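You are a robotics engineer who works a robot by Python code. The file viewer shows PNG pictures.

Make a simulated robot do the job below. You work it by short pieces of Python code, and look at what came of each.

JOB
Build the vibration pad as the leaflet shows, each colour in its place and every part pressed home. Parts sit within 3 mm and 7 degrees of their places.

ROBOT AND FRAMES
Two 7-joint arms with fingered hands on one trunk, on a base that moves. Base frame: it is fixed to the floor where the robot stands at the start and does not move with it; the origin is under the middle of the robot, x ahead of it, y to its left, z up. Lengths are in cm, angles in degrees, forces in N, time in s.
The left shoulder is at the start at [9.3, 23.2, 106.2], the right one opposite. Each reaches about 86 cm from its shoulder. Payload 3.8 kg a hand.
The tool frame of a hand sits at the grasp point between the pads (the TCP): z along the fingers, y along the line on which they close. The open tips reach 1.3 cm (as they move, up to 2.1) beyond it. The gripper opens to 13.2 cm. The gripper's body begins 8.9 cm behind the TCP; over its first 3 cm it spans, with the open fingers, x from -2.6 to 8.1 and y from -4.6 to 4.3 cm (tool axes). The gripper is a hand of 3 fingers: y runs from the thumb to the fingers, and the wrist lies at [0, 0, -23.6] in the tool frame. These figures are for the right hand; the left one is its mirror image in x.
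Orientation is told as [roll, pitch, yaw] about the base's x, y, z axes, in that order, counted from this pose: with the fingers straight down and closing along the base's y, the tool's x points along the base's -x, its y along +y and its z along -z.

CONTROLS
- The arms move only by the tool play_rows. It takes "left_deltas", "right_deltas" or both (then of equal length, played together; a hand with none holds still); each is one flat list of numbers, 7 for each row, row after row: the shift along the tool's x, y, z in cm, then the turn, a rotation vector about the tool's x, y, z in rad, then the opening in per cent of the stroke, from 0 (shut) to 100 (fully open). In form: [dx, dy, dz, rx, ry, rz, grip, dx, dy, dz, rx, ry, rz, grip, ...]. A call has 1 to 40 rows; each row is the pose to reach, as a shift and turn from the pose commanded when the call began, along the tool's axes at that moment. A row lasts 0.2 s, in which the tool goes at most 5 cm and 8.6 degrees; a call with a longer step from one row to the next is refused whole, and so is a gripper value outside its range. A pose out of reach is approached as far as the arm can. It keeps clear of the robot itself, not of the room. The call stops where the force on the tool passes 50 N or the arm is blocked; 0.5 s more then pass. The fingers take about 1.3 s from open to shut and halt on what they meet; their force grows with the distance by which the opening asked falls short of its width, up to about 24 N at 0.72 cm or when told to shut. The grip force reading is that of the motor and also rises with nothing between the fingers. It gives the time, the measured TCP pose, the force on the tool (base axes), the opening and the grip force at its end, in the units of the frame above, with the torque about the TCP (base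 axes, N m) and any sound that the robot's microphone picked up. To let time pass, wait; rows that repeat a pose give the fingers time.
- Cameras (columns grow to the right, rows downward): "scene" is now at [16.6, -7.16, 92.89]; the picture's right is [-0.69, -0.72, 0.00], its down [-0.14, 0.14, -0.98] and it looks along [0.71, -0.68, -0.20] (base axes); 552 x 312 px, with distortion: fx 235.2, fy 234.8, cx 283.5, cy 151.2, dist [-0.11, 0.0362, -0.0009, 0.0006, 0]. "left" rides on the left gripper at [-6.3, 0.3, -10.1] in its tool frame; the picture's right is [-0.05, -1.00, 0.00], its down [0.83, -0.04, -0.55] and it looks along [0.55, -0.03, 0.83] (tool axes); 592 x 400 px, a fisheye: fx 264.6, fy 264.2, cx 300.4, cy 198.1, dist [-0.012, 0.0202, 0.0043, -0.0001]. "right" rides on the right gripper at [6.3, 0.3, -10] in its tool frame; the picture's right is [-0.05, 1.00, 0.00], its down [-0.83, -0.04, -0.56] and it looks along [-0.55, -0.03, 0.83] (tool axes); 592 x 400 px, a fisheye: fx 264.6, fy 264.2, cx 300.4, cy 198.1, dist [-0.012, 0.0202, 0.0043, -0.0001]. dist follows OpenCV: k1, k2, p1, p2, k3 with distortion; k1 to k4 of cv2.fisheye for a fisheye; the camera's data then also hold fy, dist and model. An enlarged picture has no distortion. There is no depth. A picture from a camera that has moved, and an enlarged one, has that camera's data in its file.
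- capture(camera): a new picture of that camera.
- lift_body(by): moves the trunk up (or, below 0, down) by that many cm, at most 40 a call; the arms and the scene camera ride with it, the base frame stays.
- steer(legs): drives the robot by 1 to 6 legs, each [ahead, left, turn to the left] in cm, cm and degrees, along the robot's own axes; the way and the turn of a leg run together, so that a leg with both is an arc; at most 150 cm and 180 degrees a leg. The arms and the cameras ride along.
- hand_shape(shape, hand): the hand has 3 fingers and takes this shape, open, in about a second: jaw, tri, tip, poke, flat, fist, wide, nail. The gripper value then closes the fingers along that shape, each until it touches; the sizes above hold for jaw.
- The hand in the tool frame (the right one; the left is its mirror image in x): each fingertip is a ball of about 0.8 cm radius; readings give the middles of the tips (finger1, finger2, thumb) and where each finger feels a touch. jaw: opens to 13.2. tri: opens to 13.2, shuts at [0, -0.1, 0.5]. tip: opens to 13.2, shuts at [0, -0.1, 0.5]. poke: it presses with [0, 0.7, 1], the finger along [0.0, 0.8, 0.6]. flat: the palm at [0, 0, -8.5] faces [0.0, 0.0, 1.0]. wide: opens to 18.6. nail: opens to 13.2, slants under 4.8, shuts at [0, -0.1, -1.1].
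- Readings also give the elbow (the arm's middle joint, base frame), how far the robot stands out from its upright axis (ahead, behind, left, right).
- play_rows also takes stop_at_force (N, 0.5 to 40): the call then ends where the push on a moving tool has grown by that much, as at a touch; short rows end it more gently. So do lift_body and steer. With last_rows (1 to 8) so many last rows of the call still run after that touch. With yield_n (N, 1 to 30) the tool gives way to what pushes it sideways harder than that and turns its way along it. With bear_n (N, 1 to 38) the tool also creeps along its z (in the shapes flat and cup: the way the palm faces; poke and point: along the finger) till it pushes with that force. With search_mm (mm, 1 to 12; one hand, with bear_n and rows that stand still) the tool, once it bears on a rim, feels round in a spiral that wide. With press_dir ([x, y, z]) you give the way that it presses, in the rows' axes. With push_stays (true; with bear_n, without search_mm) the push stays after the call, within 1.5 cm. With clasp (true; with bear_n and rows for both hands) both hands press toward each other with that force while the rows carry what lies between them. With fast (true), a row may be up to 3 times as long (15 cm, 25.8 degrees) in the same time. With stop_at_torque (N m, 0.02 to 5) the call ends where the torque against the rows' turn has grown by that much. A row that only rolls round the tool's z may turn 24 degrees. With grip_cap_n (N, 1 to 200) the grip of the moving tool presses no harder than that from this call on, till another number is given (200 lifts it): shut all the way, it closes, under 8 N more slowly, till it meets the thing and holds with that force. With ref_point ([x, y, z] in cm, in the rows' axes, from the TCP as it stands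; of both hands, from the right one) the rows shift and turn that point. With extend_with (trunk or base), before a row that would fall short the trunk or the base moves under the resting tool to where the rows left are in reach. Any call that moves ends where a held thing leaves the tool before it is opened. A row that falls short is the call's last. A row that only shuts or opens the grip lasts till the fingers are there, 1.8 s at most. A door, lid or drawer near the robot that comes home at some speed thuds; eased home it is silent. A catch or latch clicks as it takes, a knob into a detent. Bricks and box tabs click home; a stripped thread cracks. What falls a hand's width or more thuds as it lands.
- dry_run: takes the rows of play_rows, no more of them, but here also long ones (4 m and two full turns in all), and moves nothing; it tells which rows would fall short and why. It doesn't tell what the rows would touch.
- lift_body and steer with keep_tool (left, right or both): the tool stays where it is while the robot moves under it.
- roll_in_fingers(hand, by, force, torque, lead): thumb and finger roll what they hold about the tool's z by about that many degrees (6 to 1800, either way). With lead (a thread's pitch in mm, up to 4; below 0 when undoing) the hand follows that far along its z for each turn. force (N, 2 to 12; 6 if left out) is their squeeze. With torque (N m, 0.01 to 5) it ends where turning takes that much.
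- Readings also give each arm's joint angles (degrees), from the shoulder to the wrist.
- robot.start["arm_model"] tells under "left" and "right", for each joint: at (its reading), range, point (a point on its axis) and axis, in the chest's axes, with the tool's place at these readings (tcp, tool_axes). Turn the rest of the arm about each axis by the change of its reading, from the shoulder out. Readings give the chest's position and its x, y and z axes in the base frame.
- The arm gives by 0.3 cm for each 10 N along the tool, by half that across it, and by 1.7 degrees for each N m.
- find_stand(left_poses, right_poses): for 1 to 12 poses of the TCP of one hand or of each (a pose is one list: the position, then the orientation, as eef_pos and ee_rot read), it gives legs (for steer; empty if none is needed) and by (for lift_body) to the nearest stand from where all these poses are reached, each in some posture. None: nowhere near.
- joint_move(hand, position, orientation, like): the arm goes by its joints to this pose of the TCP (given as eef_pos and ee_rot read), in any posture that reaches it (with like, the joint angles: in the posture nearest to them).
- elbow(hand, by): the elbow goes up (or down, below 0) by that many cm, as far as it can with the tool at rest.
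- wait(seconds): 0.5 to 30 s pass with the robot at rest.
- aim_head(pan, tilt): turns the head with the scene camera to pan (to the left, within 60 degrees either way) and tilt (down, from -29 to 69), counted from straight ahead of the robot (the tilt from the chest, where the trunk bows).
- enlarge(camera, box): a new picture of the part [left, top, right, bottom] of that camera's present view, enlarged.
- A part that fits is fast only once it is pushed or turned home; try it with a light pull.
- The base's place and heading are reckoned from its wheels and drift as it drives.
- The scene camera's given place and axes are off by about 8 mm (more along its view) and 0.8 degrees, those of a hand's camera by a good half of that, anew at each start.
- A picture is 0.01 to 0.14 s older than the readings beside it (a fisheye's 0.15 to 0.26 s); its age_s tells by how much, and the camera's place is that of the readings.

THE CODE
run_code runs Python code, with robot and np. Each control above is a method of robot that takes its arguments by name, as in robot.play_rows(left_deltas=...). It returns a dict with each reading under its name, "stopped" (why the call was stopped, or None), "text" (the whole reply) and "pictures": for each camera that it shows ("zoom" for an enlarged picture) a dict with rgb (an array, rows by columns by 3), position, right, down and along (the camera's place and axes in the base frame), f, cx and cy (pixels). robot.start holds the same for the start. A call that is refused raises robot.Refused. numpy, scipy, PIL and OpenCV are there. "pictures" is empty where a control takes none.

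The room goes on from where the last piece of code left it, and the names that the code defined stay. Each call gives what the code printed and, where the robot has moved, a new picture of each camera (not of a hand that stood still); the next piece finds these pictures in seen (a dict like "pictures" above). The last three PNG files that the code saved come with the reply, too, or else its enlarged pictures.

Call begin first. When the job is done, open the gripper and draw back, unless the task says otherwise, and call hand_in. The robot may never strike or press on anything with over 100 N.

Request:
begin()

```text
The code runs in /workdir/runs/start0.
time: 0.0
left_eef_pos: [43.54, -6.22, 103.73]
left_ee_rot: [0.0, 0.1, 0.1]
left_ft_force: [0.2, 0.1, -0.2]
left_wrist_torque: [-0.02, 0.02, 0.0]
left_opening: 13.2
left_finger_force: 0.1
left_shape: jaw
left_fingertips: [[-1.18, 7.39, 0.49], [1.15, 7.41, 0.54], [0.07, -7.45, 0.38]]
left_joint angles: [138.0, 33.2, -65.0, 84.7, -69.8, 105.6, -2.9]
left_elbow: [39.22, 22.04, 118.09]
right_eef_pos: [30.19, -31.98, 109.75]
right_ee_rot: [0.0, 0.0, 0.0]
right_ft_force: [-0.4, 1.4, -0.7]
right_wrist_torque: [0.0, -0.01, 0.05]
right_opening: 13.21
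right_finger_force: 0.1
right_shape: jaw
right_fingertips: [[1.18, 7.4, 0.52], [-1.21, 7.39, 0.48], [-0.02, -7.45, 0.38]]
right_joint angles: [51.5, 120.0, 22.9, 116.6, -41.9, 111.8, 141.4]
right_elbow: [11.93, -51.64, 119.91]
trunk travel left (down, up): [-35.0, 13.2]
robot x, y, heading: [-0.16, -0.08, 0.1]
stands out: [52.2, 28.0, 30.3, 59.3]
chest position: [4.69, 0.04, 104.9]
chest axes: [[0.874, 0.0, -0.4859], [0.0, 1.0, 0.0], [0.4859, 0.0, 0.874]]
head pan, tilt: [-43.8, 11.3]
at 0 s; pictures: scene, right, left
```

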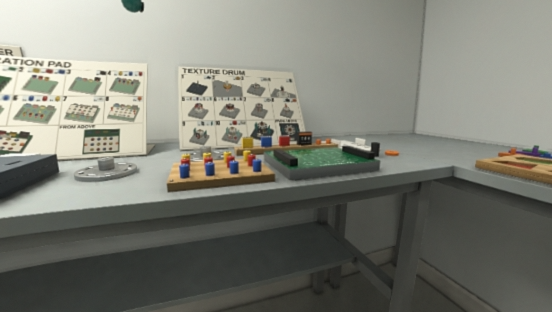

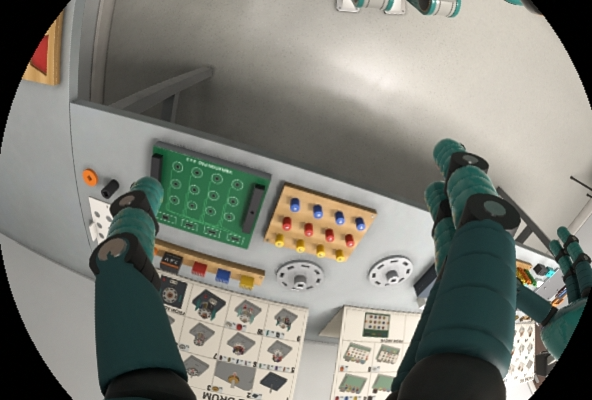

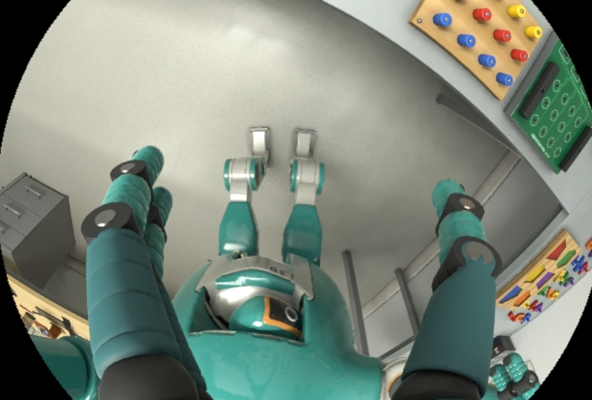

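```python
import numpy as np, json
print(robot.start.keys())
for k,v in robot.start.items():
    if k not in('pictures','text'): print(k, v)
for c,p in robot.start['pictures'].items():
    print(c,{k:v for k,v in p.items() if k!='rgb'})
r=robot.enlarge(camera='scene',box=[0,40,160,170])
print(r['text'])
```

```text
dict_keys(['stopped', 'text', 'time', 'left_eef_pos', 'left_ee_rot', 'left_ft_force', 'left_wrist_torque', 'left_opening', 'left_finger_force', 'left_shape', 'left_fingertips', 'left_joint angles', 'left_elbow', 'right_eef_pos', 'right_ee_rot', 'right_ft_force', 'right_wrist_torque', 'right_opening', 'right_finger_force', 'right_shape', 'right_fingertips', 'right_joint angles', 'right_elbow', 'trunk travel left (down, up)', 'robot x, y, heading', 'stands out', 'chest position', 'chest axes', 'head pan, tilt', 'pictures', 'arm_model'])
stopped None
time 0.0
left_eef_pos [43.54, -6.22, 103.73]
left_ee_rot [0.0, 0.1, 0.1]
left_ft_force [0.2, 0.1, -0.2]
left_wrist_torque [-0.02, 0.02, 0.0]
left_opening 13.2
left_finger_force 0.1
left_shape jaw
left_fingertips [[-1.18, 7.39, 0.49], [1.15, 7.41, 0.54], [0.07, -7.45, 0.38]]
left_joint angles [138.0, 33.2, -65.0, 84.7, -69.8, 105.6, -2.9]
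left_elbow [39.22, 22.04, 118.09]
right_eef_pos [30.19, -31.98, 109.75]
right_ee_rot [0.0, 0.0, 0.0]
right_ft_force [-0.4, 1.4, -0.7]
right_wrist_torque [0.0, -0.01, 0.05]
right_opening 13.21
right_finger_force 0.1
right_shape jaw
right_fingertips [[1.18, 7.4, 0.52], [-1.21, 7.39, 0.48], [-0.02, -7.45, 0.38]]
right_joint angles [51.5, 120.0, 22.9, 116.6, -41.9, 111.8, 141.4]
right_elbow [11.93, -51.64, 119.91]
trunk travel left (down, up) [-35.0, 13.2]
robot x, y, heading [-0.16, -0.08, 0.1]
stands out [52.2, 28.0, 30.3, 59.3]
chest position [4.69, 0.04, 104.9]
chest axes [[0.874, 0.0, -0.4859], [0.0, 1.0, 0.0], [0.4859, 0.0, 0.874]]
head pan, tilt [-43.8, 11.3]
arm_model {'left': {'at': [137.96, 33.21, -64.97, 84.71, -69.81, 105.63, -2.89], 'range': [[-66.0, 170.0], [-23.0, 147.0], [-147.0, 147.0], [2.0, 144.0], [-164.0, 164.0], [-115.0, 115.0], [-172.0, 172.0]], 'point': [[2.0, 17.39, 0.0], [3.37, 23.24, 3.4], [9.59, 23.75, 10.78], [23.68, 22.07, 28.58], [24.79, 13.33, 33.25], [23.04, -6.13, 38.52], [25.7, -6.13, 33.71]], 'axis': [[0.0, -0.9553, -0.2955], [-0.7427, -0.1979, 0.6397], [-0.6436, -0.0528, -0.7635], [0.7512, -0.2348, -0.6169], [0.0867, 0.9616, -0.2604], [0.8735, 0.0523, 0.4841], [-0.4848, 0.0003, 0.8747]], 'slides': [False, False, False, False, False, False, False], 'tcp': [34.49, -6.13, 17.85], 'tool_axes': [[-0.8746, -0.0018, -0.4848], [-0.0014, 1.0, -0.0012], [0.4848, -0.0003, -0.8747]]}, 'right': {'at': [51.48, 119.97, 22.88, 116.62, -41.9, 111.83, 141.41], 'range': [[-66.0, 170.0], [-23.0, 147.0], [-147.0, 147.0], [2.0, 144.0], [-164.0, 164.0], [-115.0, 115.0], [-172.0, 172.0]], 'point': [[2.0, -17.39, 0.0], [3.6, -24.06, 0.74], [1.92, -32.68, 4.8], [-1.16, -51.71, 16.9], [1.84, -46.67, 24.96], [8.43, -31.99, 37.24], [11.1, -31.99, 32.43]], 'axis': [[0.0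, -0.9553, 0.2955], [-0.6227, -0.2312, -0.7475], [-0.1731, -0.891, 0.4198], [-0.9451, 0.2702, 0.1837], [0.3253, 0.7255, 0.6065], [-0.683, 0.6239, -0.3799], [0.4861, 0.0001, -0.8739]], 'slides': [False, False, False, False, False, False, False], 'tcp': [19.92, -31.99, 16.58], 'tool_axes': [[-0.8739, 0.0002, -0.4861], [0.0001, 1.0, 0.0001], [0.4861, 0.0001, -0.8739]]}}
scene {'position': array([16.6 , -7.16, 92.89]), 'right': array([-0.6923, -0.7216,  0.    ]), 'down': array([-0.1409,  0.1351, -0.9808]), 'along': array([ 0.7077, -0.679 , -0.1952]), 'f': 235.2, 'cx': 283.5, 'cy': 151.2, 'fy': 234.8, 'dist': array([-0.11  ,  0.0362, -0.0009,  0.0006,  0.    ]), 'model': 'radial', 'age_s': 0.025}
right {'position': array([ 23.96, -31.65, 119.61]), 'right': array([5.210e-02, 9.986e-01, 3.000e-04]), 'down': array([ 0.8303, -0.0435,  0.5555]), 'along': array([ 0.5548, -0.0287, -0.8315]), 'f': 264.6, 'cx': 300.4, 'cy': 198.1, 'fy': 264.2, 'dist': array([-0.012 ,  0.0202,  0.0043, -0.0001]), 'model': 'fisheye', 'age_s': 0.222}
left {'position': array([ 49.92,  -5.82, 113.69]), 'right': array([ 5.450e-02, -9.986e-01,  4.000e-04]), 'down': array([-0.8287, -0.045 ,  0.5579]), 'along': array([-0.557 , -0.0306, -0.8299]), 'f': 264.6, 'cx': 300.4, 'cy': 198.1, 'fy': 264.2, 'dist': array([-0.012 ,  0.0202,  0.0043, -0.0001]), 'model': 'fisheye', 'age_s': 0.175}
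2.22 times; it has an f, cx and cy of its own
at 0 s; pictures: 002_zoom.png
```

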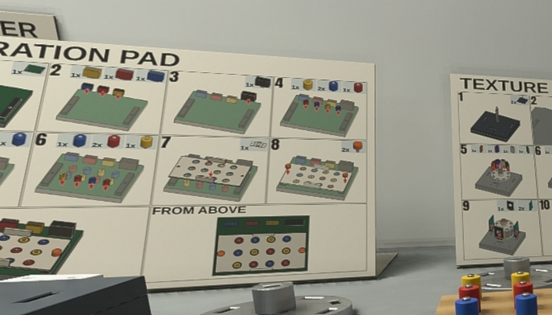

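```python
from PIL import Image
def save(p,name,scale=1):
    a=p['rgb'] if isinstance(p,dict) else p
    im=Image.fromarray(np.asarray(a).astype(np.uint8))
    if scale!=1: im=im.resize((int(im.width*scale),int(im.height*scale)),Image.LANCZOS)
    im.save(name)
r=robot.aim_head(pan=-10,tilt=11)
r=robot.capture(camera='scene')
print(r['text'])
p=r['pictures']['scene']; save(p,'a.png',2)
r=robot.aim_head(pan=40,tilt=11)
r=robot.capture(camera='scene')
p=r['pictures']['scene']; save(p,'b.png',2)
r=robot.aim_head(pan=-10,tilt=11)
```

```text
taken
at 4 s; pictures: scene, a.png, b.png
```

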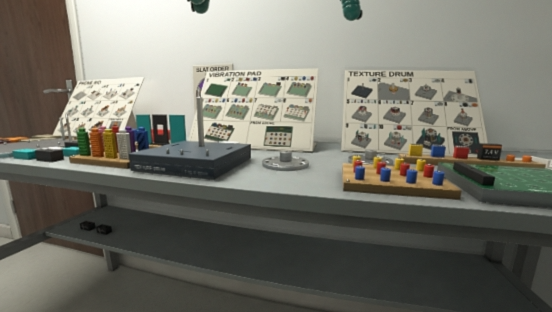

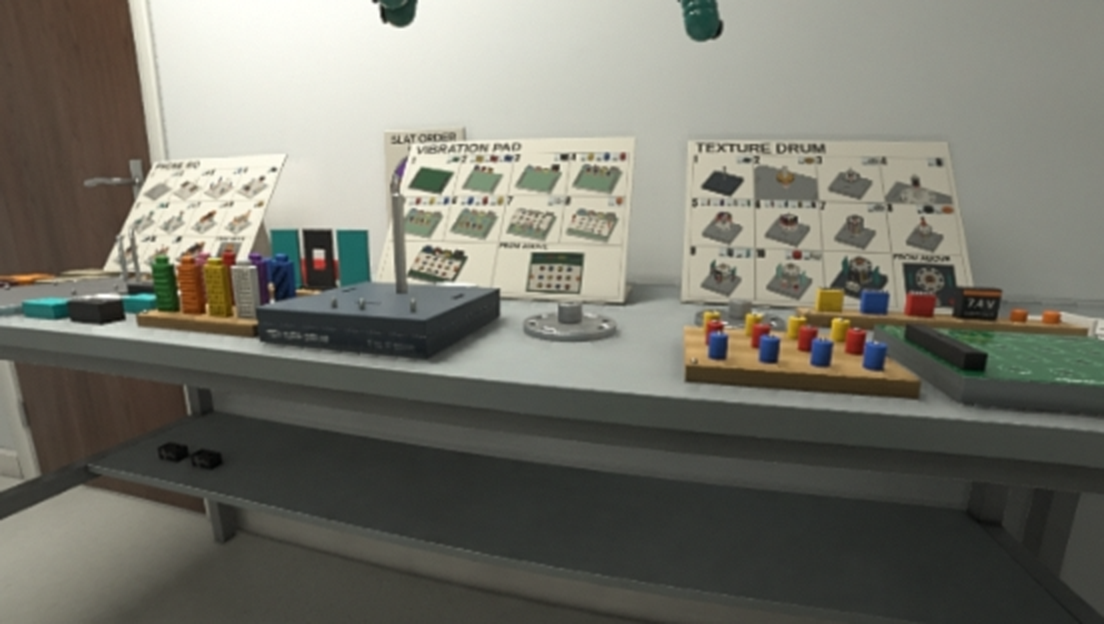

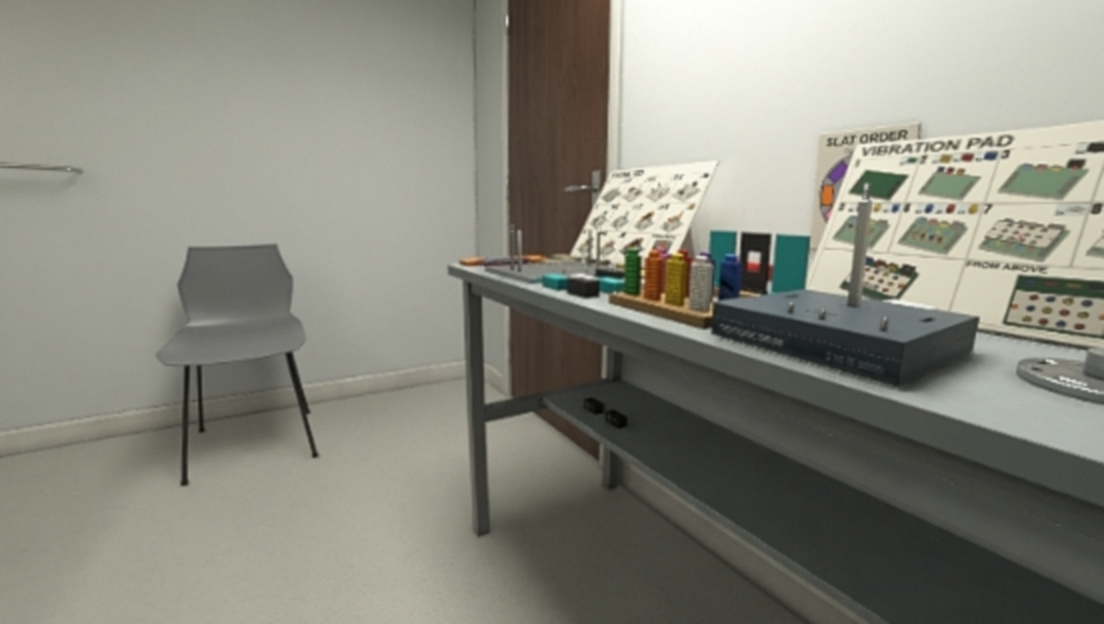

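```python
r=robot.enlarge(camera='scene',box=[180,60,330,156])
print(r['text']); print(r['pictures'].keys())
p=r['pictures']['zoom']; print(p['rgb'].shape)
save(p,'a.png',2)
```

```text
3.16 times; it has an f, cx and cy of its own
dict_keys(['zoom'])
(315, 552, 3)
at 4 s; pictures: a.png
```

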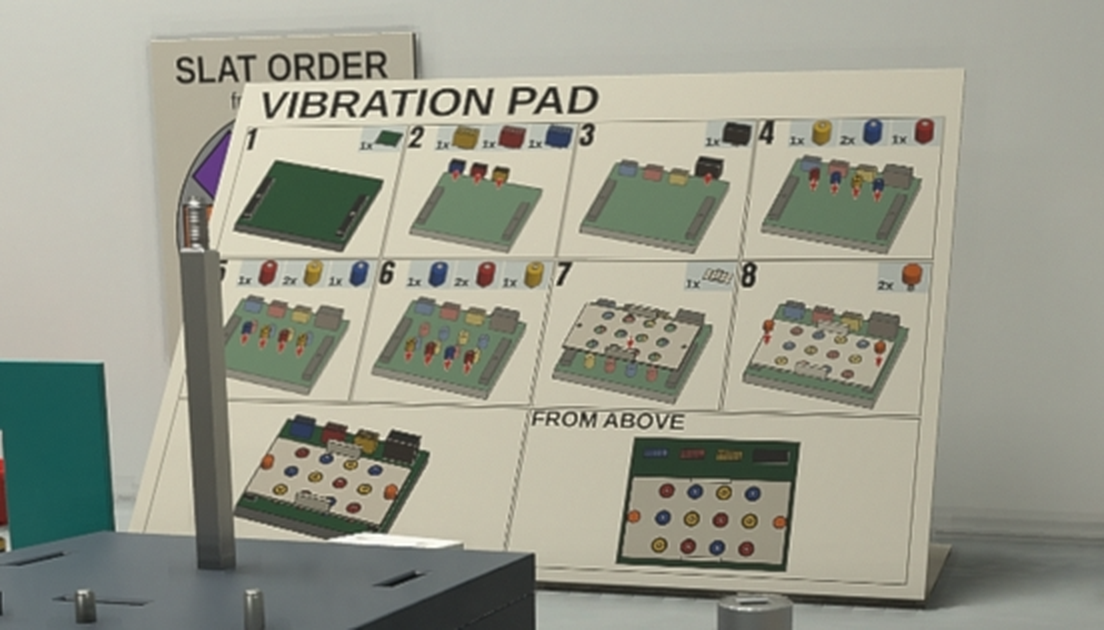

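```python
def zoom(cam,box,name=None,scale=2):
    r=robot.enlarge(camera=cam,box=[float(b) for b in box])
    p=r['pictures']['zoom']
    if name: save(p,name,scale)
    return p
zoom('scene',[200,72,266,112],'a.png')
zoom('scene',[254,72,322,112],'b.png')
zoom('scene',[254,115,314,151],'c.png')
```

```text
at 4 s; pictures: a.png, b.png, c.png
```

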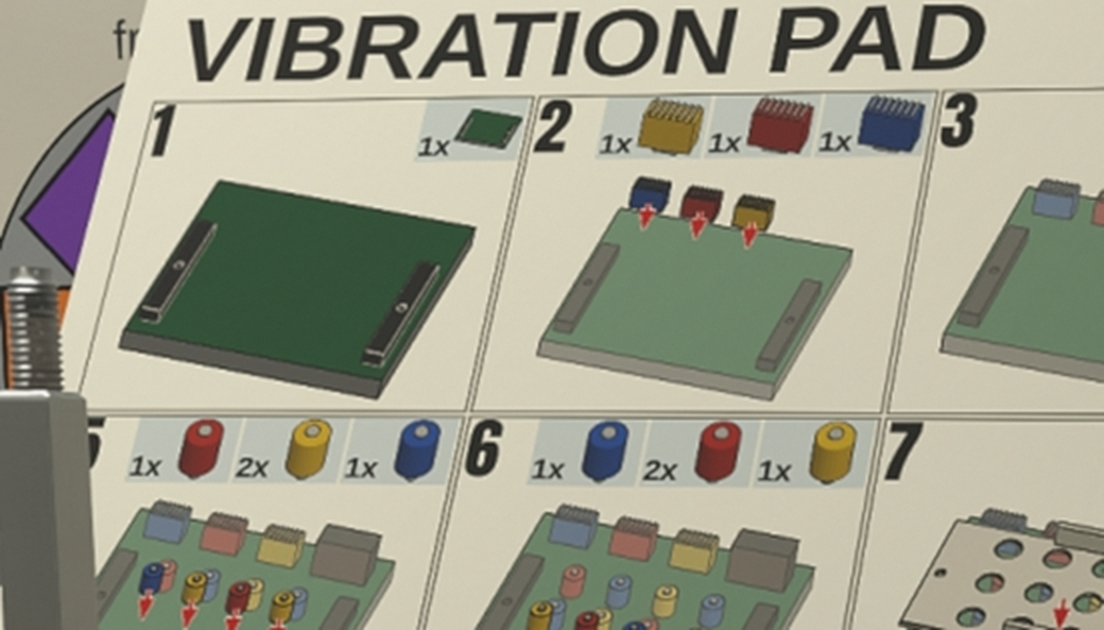

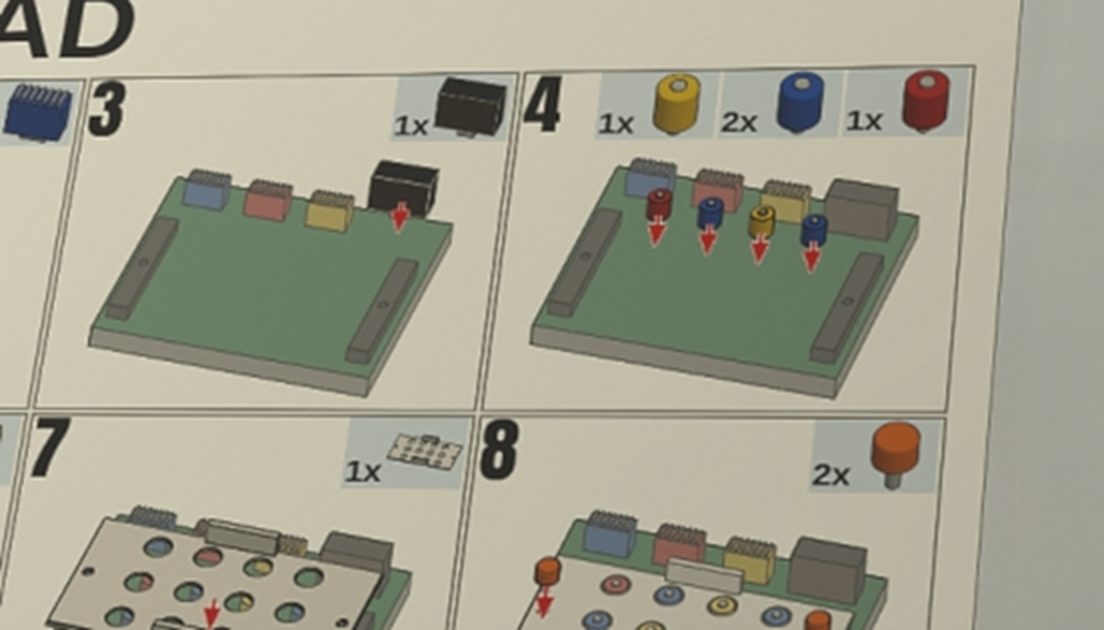

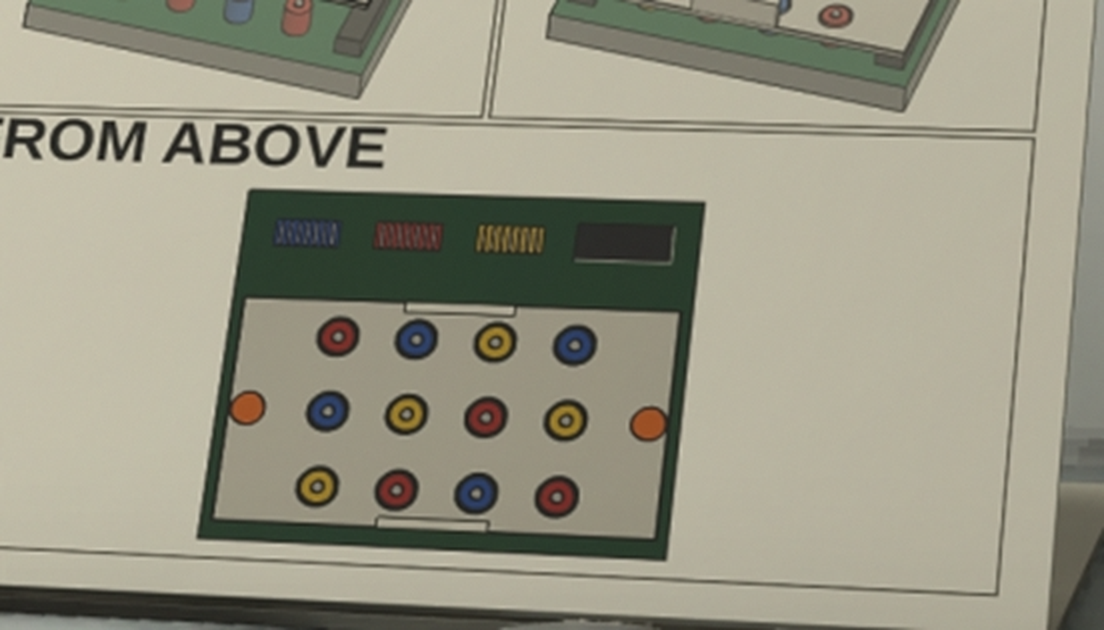

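```python
zoom('scene',[200,92,262,130],'a.png')
zoom('scene',[252,92,316,128],'b.png')
zoom('scene',[194,115,254,151],'c.png')
```

```text
at 4 s; pictures: a.png, b.png, c.png
```

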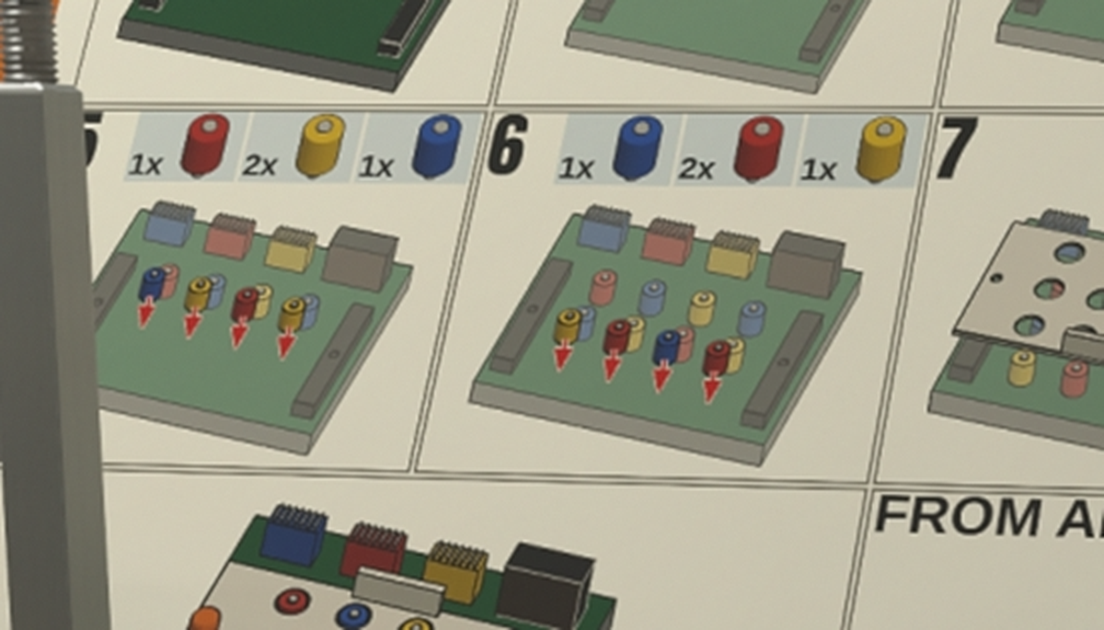

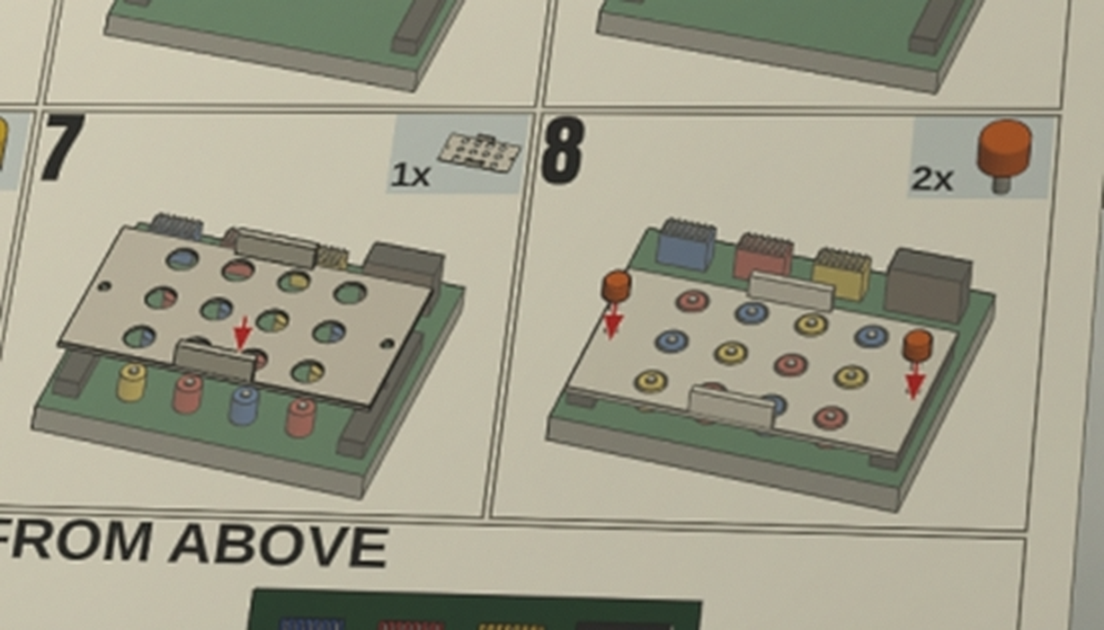

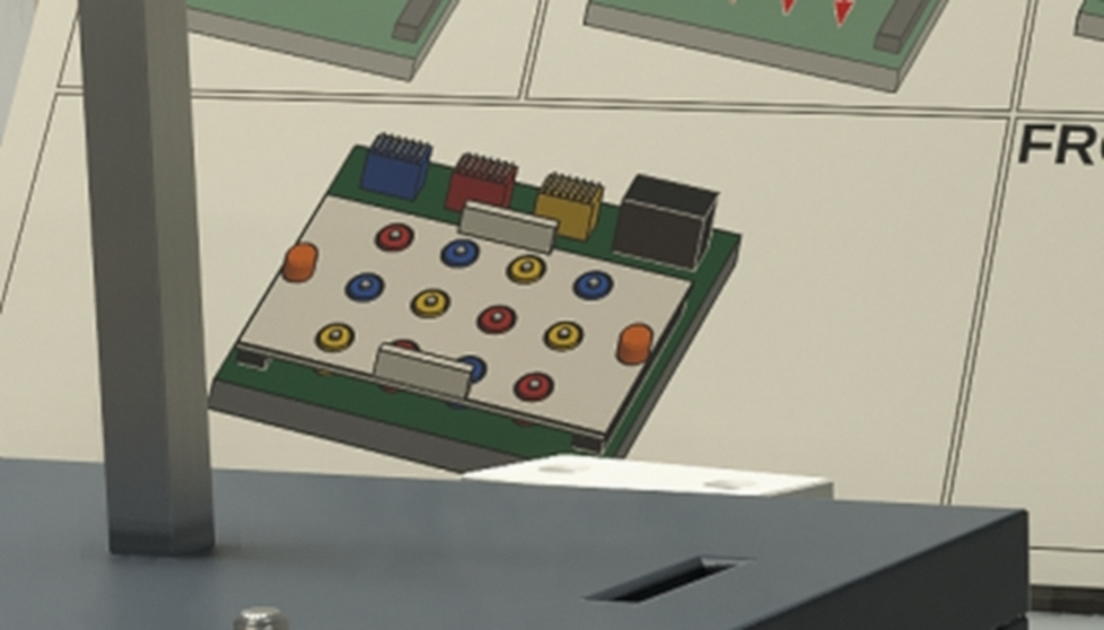

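```python
r=robot.aim_head(pan=-45,tilt=15)
zoom('scene',[160,100,290,175],'a.png')
zoom('scene',[280,95,410,170],'b.png')
zoom('right',[60,120,400,330],'c.png')
```

```text
at 6 s; pictures: scene, a.png, b.png, c.png
```

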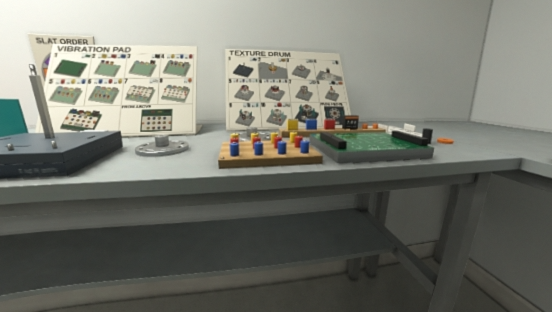

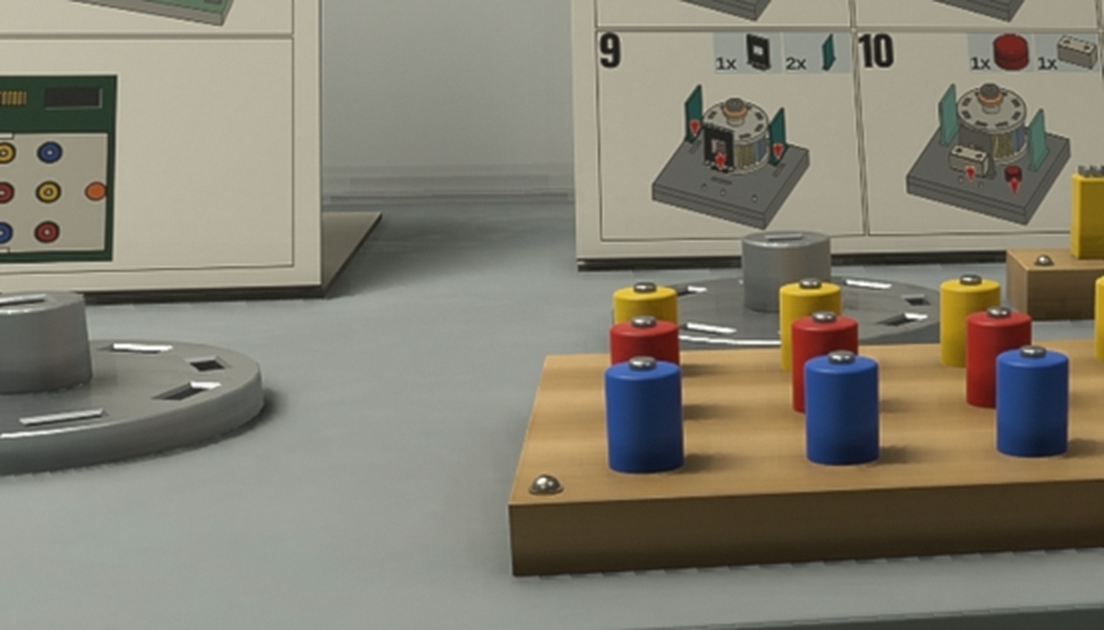

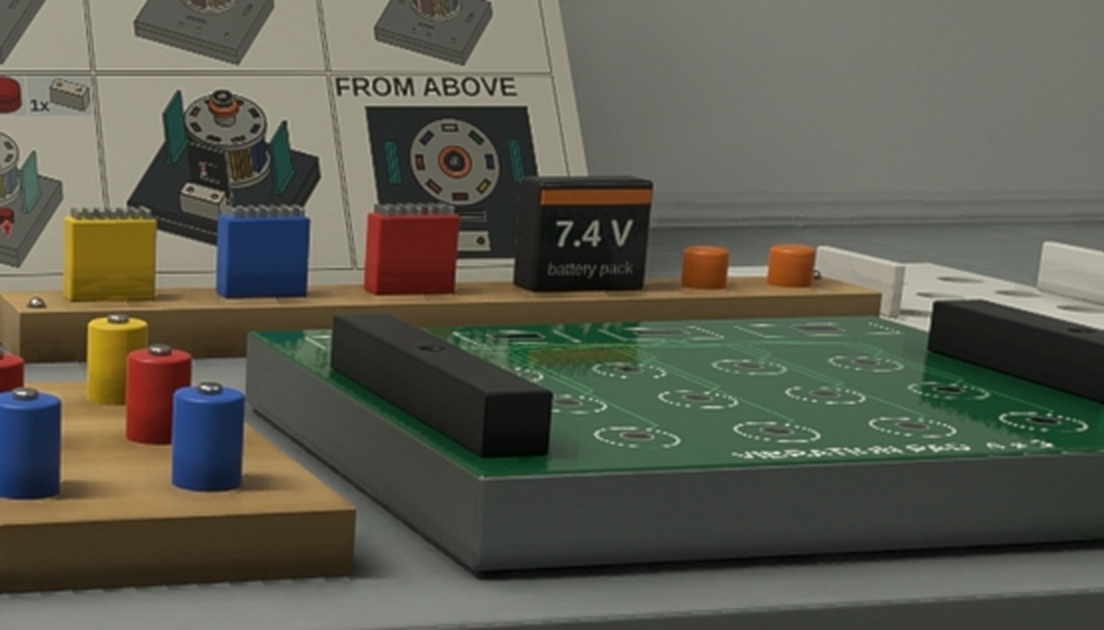

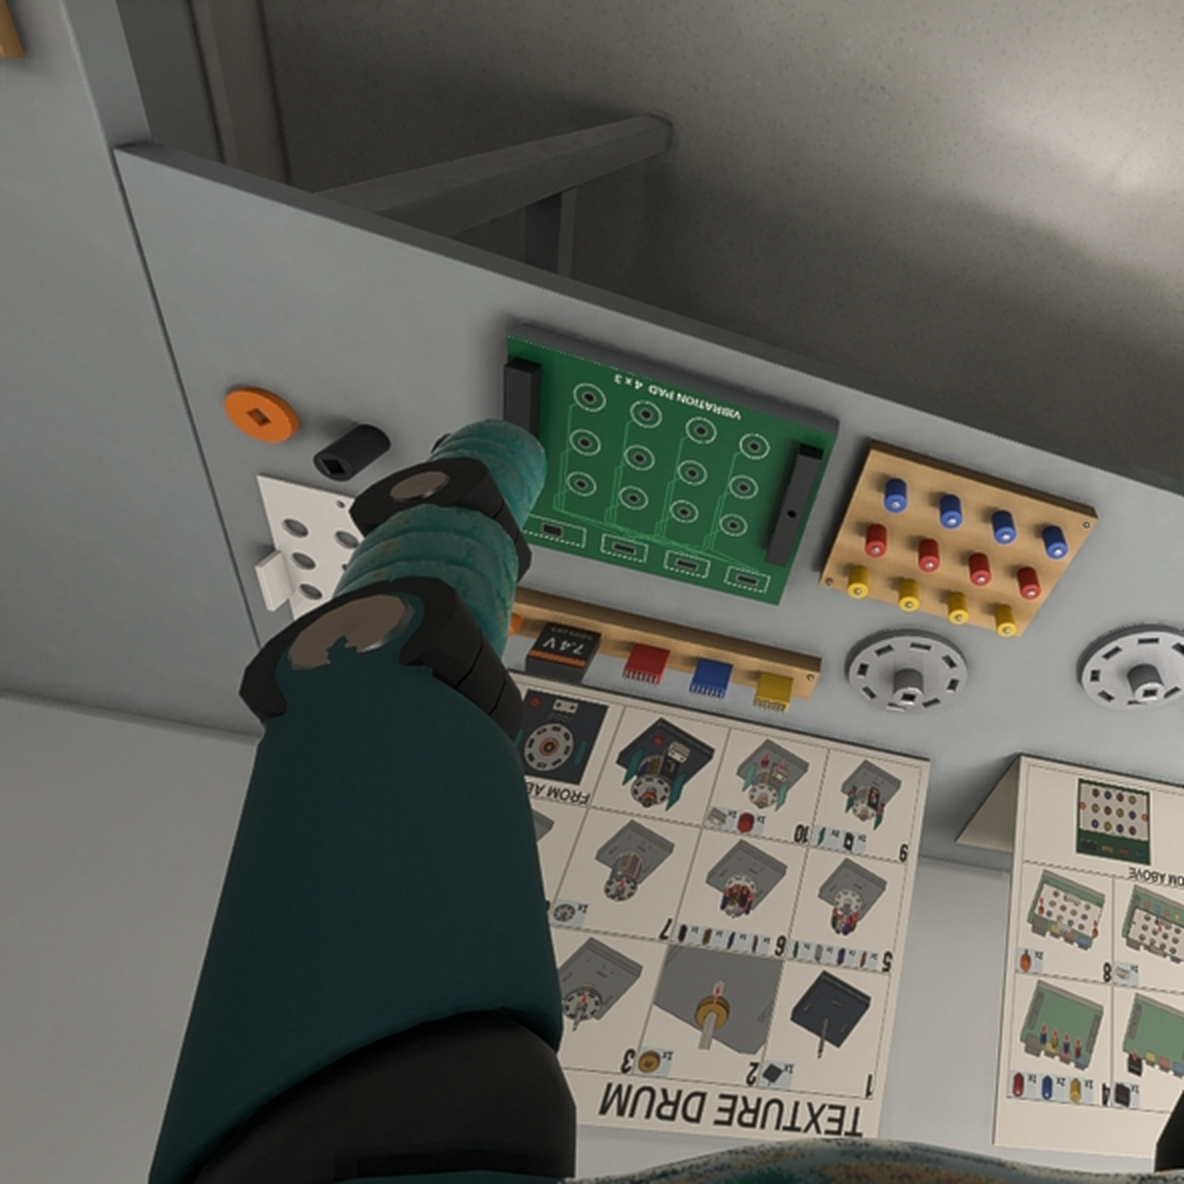

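```python
import cv2
from scipy.spatial.transform import Rotation as Rot
from scipy.optimize import least_squares
def Kmat(p): return np.array([[p['f'],0,p['cx']],[0,p.get('fy',p['f']),p['cy']],[0,0,1.]])
def camR(p):
    M=np.array([p['right'],p['down'],p['along']],float).T
    U,S,Vt=np.linalg.svd(M); return U@Vt
def ray(p,uv):
    uv=np.asarray(uv,float).reshape(-1,1,2); K=Kmat(p); m=p.get('model')
    if m=='fisheye': n=cv2.fisheye.undistortPoints(uv,K,np.asarray(p['dist'],float)).reshape(-1,2)
    elif m=='radial': n=cv2.undistortPoints(uv,K,np.asarray(p['dist'],float)).reshape(-1,2)
    else: n=(uv.reshape(-1,2)-[p['cx'],p['cy']])/[K[0,0],K[1,1]]
    d=np.c_[n,np.ones(len(n))]@camR(p).T
    return d/np.linalg.norm(d,axis=1,keepdims=True)
def proj(p,P):
    P=np.asarray(P,float).reshape(-1,3); c=(P-p['position'])@camR(p); K=Kmat(p); m=p.get('model')
    if m=='fisheye':
        r=np.hypot(c[:,0],c[:,1])+1e-12; th=np.arctan2(r,c[:,2]); k=p['dist']
        td=th*(1+k[0]*th**2+k[1]*th**4+k[2]*th**6+k[3]*th**8); n=c[:,:2]*(td/r)[:,None]
    else:
        n=c[:,:2]/c[:,2:3]
        if m=='radial':
            k1,k2,p1,p2,k3=p['dist']; r2=(n**2).sum(1); x,y=n.T; f=1+k1*r2+k2*r2**2+k3*r2**3
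            n=np.c_[x*f+2*p1*x*y+p2*(r2+2*x*x), y*f+p1*(r2+2*y*y)+2*p2*x*y]
    return n*[K[0,0],K[1,1]]+[K[0,2],K[1,2]]
def onz(p,uv,z):
    d=ray(p,uv); t=(z-p['position'][2])/d[:,2]; return p['position']+d*t[:,None]
def tri(obs):
    A=np.zeros((3,3));b=np.zeros(3)
    for p,uv in obs:
        d=ray(p,uv)[0]; M=np.eye(3)-np.outer(d,d); A+=M; b+=M@p['position']
    X=np.linalg.solve(A,b)
    res=[np.linalg.norm(np.cross(X-p['position'],ray(p,uv)[0])) for p,uv in obs]
    return X,res
np.set_printoptions(precision=2,suppress=True)
zs=zoom('scene',[280,95,410,170]); zr=zoom('right',[60,120,400,330]); zs2=zoom('scene',[160,100,290,175])
print({k:v for k,v in zs.items() if k!='rgb'}); print({k:v for k,v in zr.items() if k!='rgb'}, zr['rgb'].shape)
h=lambda u,v:(u/2,v/2)
print('board FL',tri([(zs,h(483,478)),(zr,h(836,433))]))
print('board BL',tri([(zs,h(247,332)),(zr,h(778,603))]))
print('rail hole',tri([(zs,h(432,349)),(zr,h(791,513))]))
print('blue4',tri([(zs,h(208,386)),(zr,h(896,502))]))
print('blue1',tri([(zs2,h(642,361)),(zr,h(1057,549))]))
print('batt',tri([(zs,h(590,180)),(zr,h(555,667))]))
save(zr,'a.png',1)
```

```text
{'position': array([17.68, -5.85, 92.21]), 'right': array([-0.56, -0.83,  0.  ]), 'down': array([-0.21,  0.15, -0.97]), 'along': array([ 0.8 , -0.55, -0.26]), 'f': 952.0, 'cx': 18.0, 'cy': 235.6, 'age_s': 0.026}
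{'position': array([ 23.96, -31.65, 119.61]), 'right': array([0.05, 1.  , 0.  ]), 'down': array([ 0.83, -0.04,  0.56]), 'along': array([ 0.55, -0.03, -0.83]), 'f': 316.8, 'cx': 454.0, 'cy': 239.2, 'age_s': 0.224} (592, 592, 3)
board FL (array([ 45.97, -37.71,  80.84]), [np.float64(0.2555925765889507), np.float64(0.2555925765889449)])
board BL (array([ 62.13, -44.52,  80.89]), [np.float64(0.23391717819287394), np.float64(0.23391717819286517)])
rail hole (array([ 51.5 , -41.55,  82.48]), [np.float64(0.18091493118526242), np.float64(0.1809149311852684)])
blue4 (array([ 50.94, -33.74,  82.54]), [np.float64(0.2596746405286964), np.float64(0.2596746405286911)])
blue1 (array([ 55.87, -21.72,  82.71]), [np.float64(0.31809738502817153), np.float64(0.31809738502816753)])
batt (array([ 65.  , -63.37,  84.26]), [np.float64(0.030051758106992663), np.float64(0.030051758107020366)])
at 6 s; pictures: a.png
```

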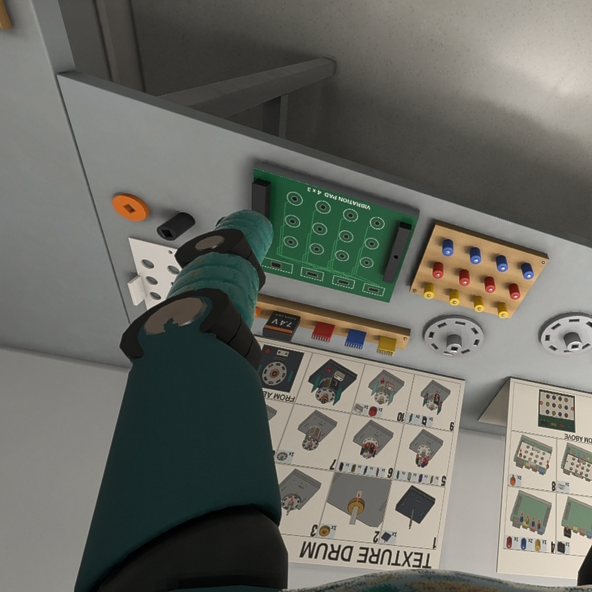

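```python
def ortho(p,c,z,w,hh,ppc=10,yaw=0,grid=5,name=None):
    # top view; up = direction yaw
    a=np.radians(yaw); ex=np.array([np.cos(a),np.sin(a)]); ey=np.array([-np.sin(a),np.cos(a)])
    W,H=int(w*ppc),int(hh*ppc)
    U,V=np.meshgrid(np.arange(W),np.arange(H))
    XY=np.asarray(c)[:2]+(-(V-H/2)/ppc)[...,None]*ex+(-(U-W/2)/ppc)[...,None]*ey
    P=np.concatenate([XY,np.full((H,W,1),z)],-1).reshape(-1,3)
    uv=proj(p,P).reshape(H,W,2).astype(np.float32)
    behind=(((P-p['position'])@camR(p))[:,2]<0).reshape(H,W)
    uv[behind]=-10
    im=cv2.remap(np.asarray(p['rgb']).astype(np.uint8),uv[...,0],uv[...,1],cv2.INTER_CUBIC)
    if grid and yaw==0:
        for gx in np.arange(np.ceil((c[0]-hh/2)/grid)*grid,c[0]+hh/2,grid):
            v=int(round(H/2-(gx-c[0])*ppc)); cv2.line(im,(0,v),(12,v),(255,0,255),1); cv2.putText(im,'%g'%gx,(14,v+4),0,0.4,(255,0,255),1)
            for gy in np.arange(np.ceil((c[1]-w/2)/grid)*grid,c[1]+w/2,grid):
                u=int(round(W/2-(gy-c[1])*ppc)); cv2.drawMarker(im,(u,v),(255,0,255),cv2.MARKER_CROSS,5,1)
        for gy in np.arange(np.ceil((c[1]-w/2)/grid)*grid,c[1]+w/2,grid):
            u=int(round(W/2-(gy-c[1])*ppc)); cv2.putText(im,'%g'%gy,(u-10,H-5),0,0.4,(255,0,255),1)
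    if name: save(im,name)
    return im
pr=robot.capture(camera='right')['pictures']['right']
ortho(pr,[35,-50],78.7,140,110,ppc=8,grid=10,name='a.png')
r=robot.aim_head(pan=-60,tilt=35); save(robot.capture(camera='scene')['pictures']['scene'],'b.png',2)
```

```text
at 7 s; pictures: scene, a.png, b.png
```

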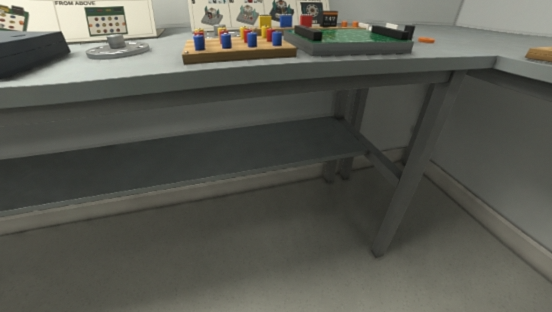

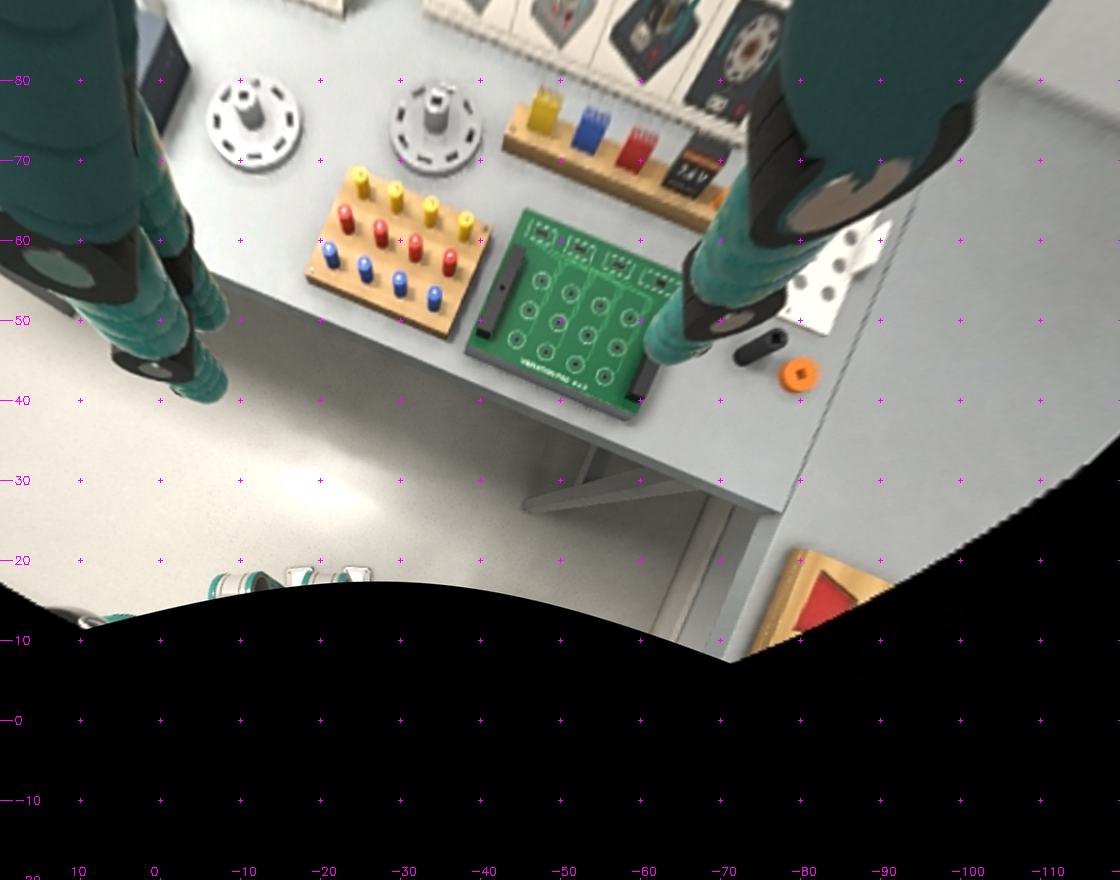

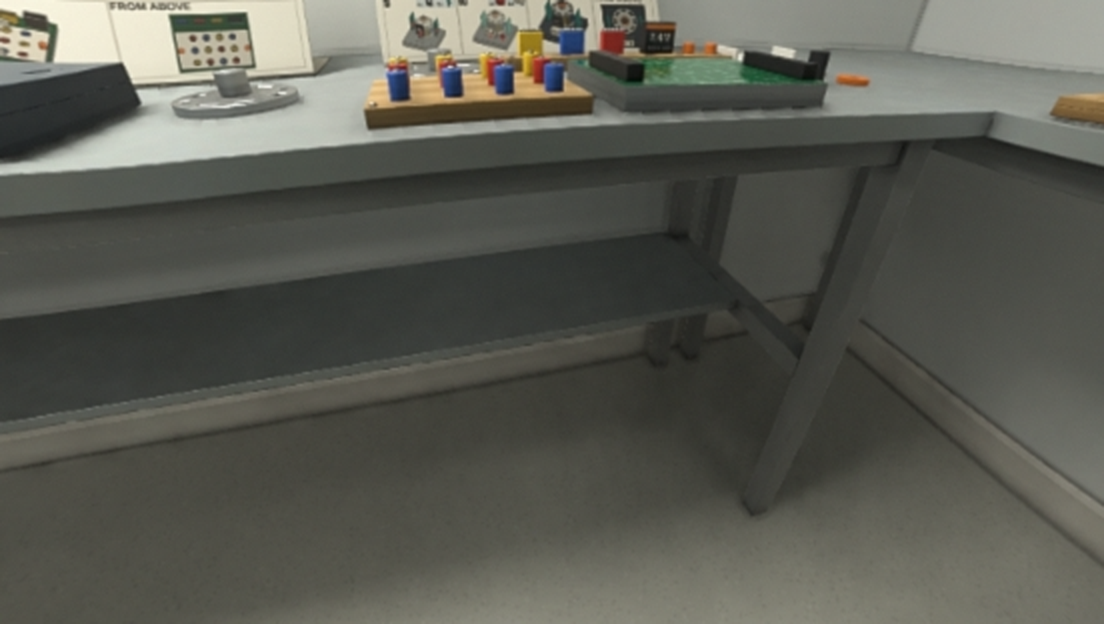

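```python
AM=robot.start['arm_model']
R0=np.diag([-1.,1,-1])
def rpy2R(r): return Rot.from_euler('xyz',r,degrees=True).as_matrix()@R0
def R2rpy(R): return Rot.from_matrix(R@R0.T).as_euler('xyz',degrees=True)
def fk(hand,q,cp,ca):
    m=AM[hand]; R=np.eye(3); t=np.zeros(3); pts=[]
    for i in range(7):
        a=np.array(m['axis'][i]); a=a/np.linalg.norm(a); p=np.array(m['point'][i])
        pts.append(R@p+t)
        Ri=Rot.from_rotvec(a*np.radians(q[i]-m['at'][i])).as_matrix()
        t=R@(p-Ri@p)+t; R=R@Ri
    C=np.array(ca).T
    P=C@(R@np.array(m['tcp'])+t)+cp
    return P, C@R@np.array(m['tool_axes']).T, np.array(pts)@C.T+cp
s=robot.start
for hd in('left','right'):
    P,R,pts=fk(hd,s[hd+'_joint angles'],np.array(s['chest position']),s['chest axes']); print(P,R2rpy(R)); print(pts)
def ik(hand,P,R,cp,ca,q0):
    rg=np.array(AM[hand]['range']); mid=rg.mean(1); hw=(rg[:,1]-rg[:,0])/2
    def f(q):
        p,r,_=fk(hand,q,cp,ca)
        return np.r_[p-P,30*Rot.from_matrix(r@R.T).as_rotvec(),0.05*((q-mid)/hw)**3]
    o=least_squares(f,np.clip(q0,rg[:,0]+1,rg[:,1]-1),bounds=(rg[:,0],rg[:,1]))
    return o.x,np.linalg.norm(o.fun[:6])
cp=np.array(s['chest position']); ca=s['chest axes']
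for yaw in (-90,0,90,180):
  for P in ([36,20,83],[36,-10,83],[45,-10,83],[58,0,83],[58,-30,83],[45,-10,97]):
    q,e=ik('right',np.array(P,float),rpy2R([0,0,yaw]),cp,ca,np.array(s['right_joint angles'])*[1,.5,1,.8,1,.7,0]+[0,0,0,0,0,0,{-90:50,0:140,90:-130,180:-40}[yaw]])
    print(yaw,P,q.round(0),round(e,2))
```

```text
[ 43.5   -6.11 103.75] [-0.03  0.05  0.09]
[[  6.44  17.43 103.93]
 [  9.29  23.28 106.24]
 [ 18.31  23.79 109.67]
 [ 39.27  22.1  118.39]
 [ 42.5   13.36 121.93]
 [ 43.53  -6.1  127.38]
 [ 43.52  -6.1  121.89]]
[ 30.17 -31.94 109.74] [ 0.02 -0.08 -0.01]
[[  6.44 -17.35 103.93]
 [  8.2  -24.02 103.8 ]
 [  8.7  -32.64 108.17]
 [ 11.88 -51.66 120.25]
 [ 18.41 -46.62 125.84]
 [ 30.13 -31.94 133.38]
 [ 30.14 -31.94 127.88]]
-90 [36, 20, 83] [131.   8. -82.  82.  99. -83. 100.] 0.0
-90 [36, -10, 83] [-54. 147.  90. 129.  98. -74.  87.] 2.44
-90 [45, -10, 83] [-10. 147.  15. 120. -11.  25. 172.] 17.97
-90 [58, 0, 83] [122.  35. -84.  71.  99. -85.  62.] 0.0
-90 [58, -30, 83] [-29. 147.  28.  78. -27.  55. 172.] 9.46
-90 [45, -10, 97] [ 11. 147.  10. 114. -10.  47. 172.] 19.66
0 [36, 20, 83] [ 160.    3. -116.   81.  -37.   54.  172.] 0.0
0 [36, -10, 83] [ 168.   45. -139.  133.  -62.   35.  172.] 0.0
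0 [45, -10, 83] [127.  61. -93. 116. -80.  75. 170.] 0.0
0 [58, 0, 83] [129.  35. -96.  71. -72.  78. 150.] 0.0
0 [58, -30, 83] [116.  75. -88.  87. -79.  81. 127.] 0.0
0 [45, -10, 97] [143.  64. -90. 109. -63.  86. 164.] 0.0
90 [36, 20, 83] [130.   8. -82.  82.  99. -83. -80.] 0.0
90 [36, -10, 83] [-54. 147.  90. 129. -82.  74.  87.] 2.44
90 [45, -10, 83] [122.  61. -87. 116. -82.  79.  81.] 0.0
90 [58, 0, 83] [126.  35. -90.  71. -77.  81.  62.] 0.0
90 [58, -30, 83] [115.  75. -86.  87. -80.  82.  37.] 0.0
90 [45, -10, 97] [-37. 147.  90. 107. -63.  85.  68.] 3.49
180 [36, 20, 83] [133.   9. -85.  82. -78.  80.  10.] 0.0
180 [36, -10, 83] [122.  63. -84. 134. -84.  79.   7.] 0.0
180 [45, -10, 83] [122.  61. -86. 116. -82.  79.  -9.] 0.0
180 [58, 0, 83] [125.  35. -90.  71. -77.  81. -28.] 0.0
180 [58, -30, 83] [115.  75. -86.  87. -80.  82. -53.] 0.0
180 [45, -10, 97] [137.  63. -81. 109. -66.  91. -14.] 0.0
at 7 s; pictures: none, as the robot has not moved
```

```python
def show(r,keys=None):
    print(r['text'] if keys is None else {k:r[k] for k in keys})
r=robot.lift_body(by=8); show(r)
r=robot.steer(legs=[[0,0,-22.9],[23,-14,0]]); show(r)
r=robot.aim_head(pan=-15,tilt=30)
```

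```text
time: 8.5
left_eef_pos: [43.57, -6.03, 111.54]
left_ee_rot: [0.1, 0.4, 0.1]
left_ft_force: [0.5, -0.5, 0.0]
left_wrist_torque: [0.01, 0.03, 0.01]
left_opening: 13.2
left_finger_force: 0.0
left_shape: jaw
left_fingertips: [[-1.18, 7.39, 0.49], [1.15, 7.41, 0.54], [0.07, -7.45, 0.38]]
left_joint angles: [125.6, 29.2, -62.0, 79.4, -73.9, 107.1, -7.5]
left_elbow: [36.96, 21.22, 125.77]
right_eef_pos: [30.12, -31.87, 117.57]
right_ee_rot: [-0.2, 0.3, -0.1]
right_ft_force: [-0.1, 0.3, 0.3]
right_wrist_torque: [0.06, 0.0, 0.02]
right_opening: 13.21
right_finger_force: 0.1
right_shape: jaw
right_fingertips: [[1.18, 7.4, 0.52], [-1.21, 7.39, 0.48], [-0.02, -7.45, 0.38]]
right_joint angles: [40.5, 136.2, 7.6, 114.3, -37.0, 96.2, 123.8]
right_elbow: [4.8, -46.79, 135.59]
trunk travel left (down, up): [-43.0, 5.2]
robot x, y, heading: [-0.15, -0.08, 0.1]
stands out: [52.4, 28.0, 30.3, 54.8]
chest position: [2.18, -0.02, 113.17]
chest axes: [[0.9439, 0.0001, -0.3303], [-0.0001, 1.0, 0.0002], [0.3303, -0.0002, 0.9439]]
head pan, tilt: [-40.0, 34.9]
time: 12.0
left_eef_pos: [53.79, -44.07, 111.63]
left_ee_rot: [0.0, 0.2, -22.7]
left_ft_force: [-1.4, -0.5, 0.0]
left_wrist_torque: [0.02, 0.02, 0.02]
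left_opening: 13.2
left_finger_force: 0.1
left_shape: jaw
left_fingertips: [[-1.18, 7.39, 0.49], [1.15, 7.41, 0.54], [0.07, -7.45, 0.38]]
left_joint angles: [125.8, 29.2, -62.0, 79.5, -73.9, 107.1, -7.4]
left_elbow: [58.57, -16.4, 125.9]
right_eef_pos: [31.32, -62.78, 117.59]
right_ee_rot: [0.0, 0.2, -22.9]
right_ft_force: [0.2, 0.0, 0.2]
right_wrist_torque: [0.02, -0.03, -0.02]
right_opening: 13.21
right_finger_force: 0.1
right_shape: jaw
right_fingertips: [[1.18, 7.4, 0.52], [-1.21, 7.39, 0.48], [-0.02, -7.45, 0.38]]
right_joint angles: [40.8, 136.1, 7.6, 114.2, -37.1, 96.3, 123.9]
right_elbow: [2.48, -66.3, 135.84]
trunk travel left (down, up): [-42.9, 5.2]
robot x, y, heading: [16.1, -21.68, -23.2]
stands out: [52.3, 28.0, 30.3, 54.8]
chest position: [18.08, -22.62, 113.31]
chest axes: [[0.8701, -0.3658, -0.3302], [0.3877, 0.9218, 0.0003], [0.3043, -0.1283, 0.9439]]
head pan, tilt: [-40.0, 34.9]
at 13 s; pictures: scene, right, left
```

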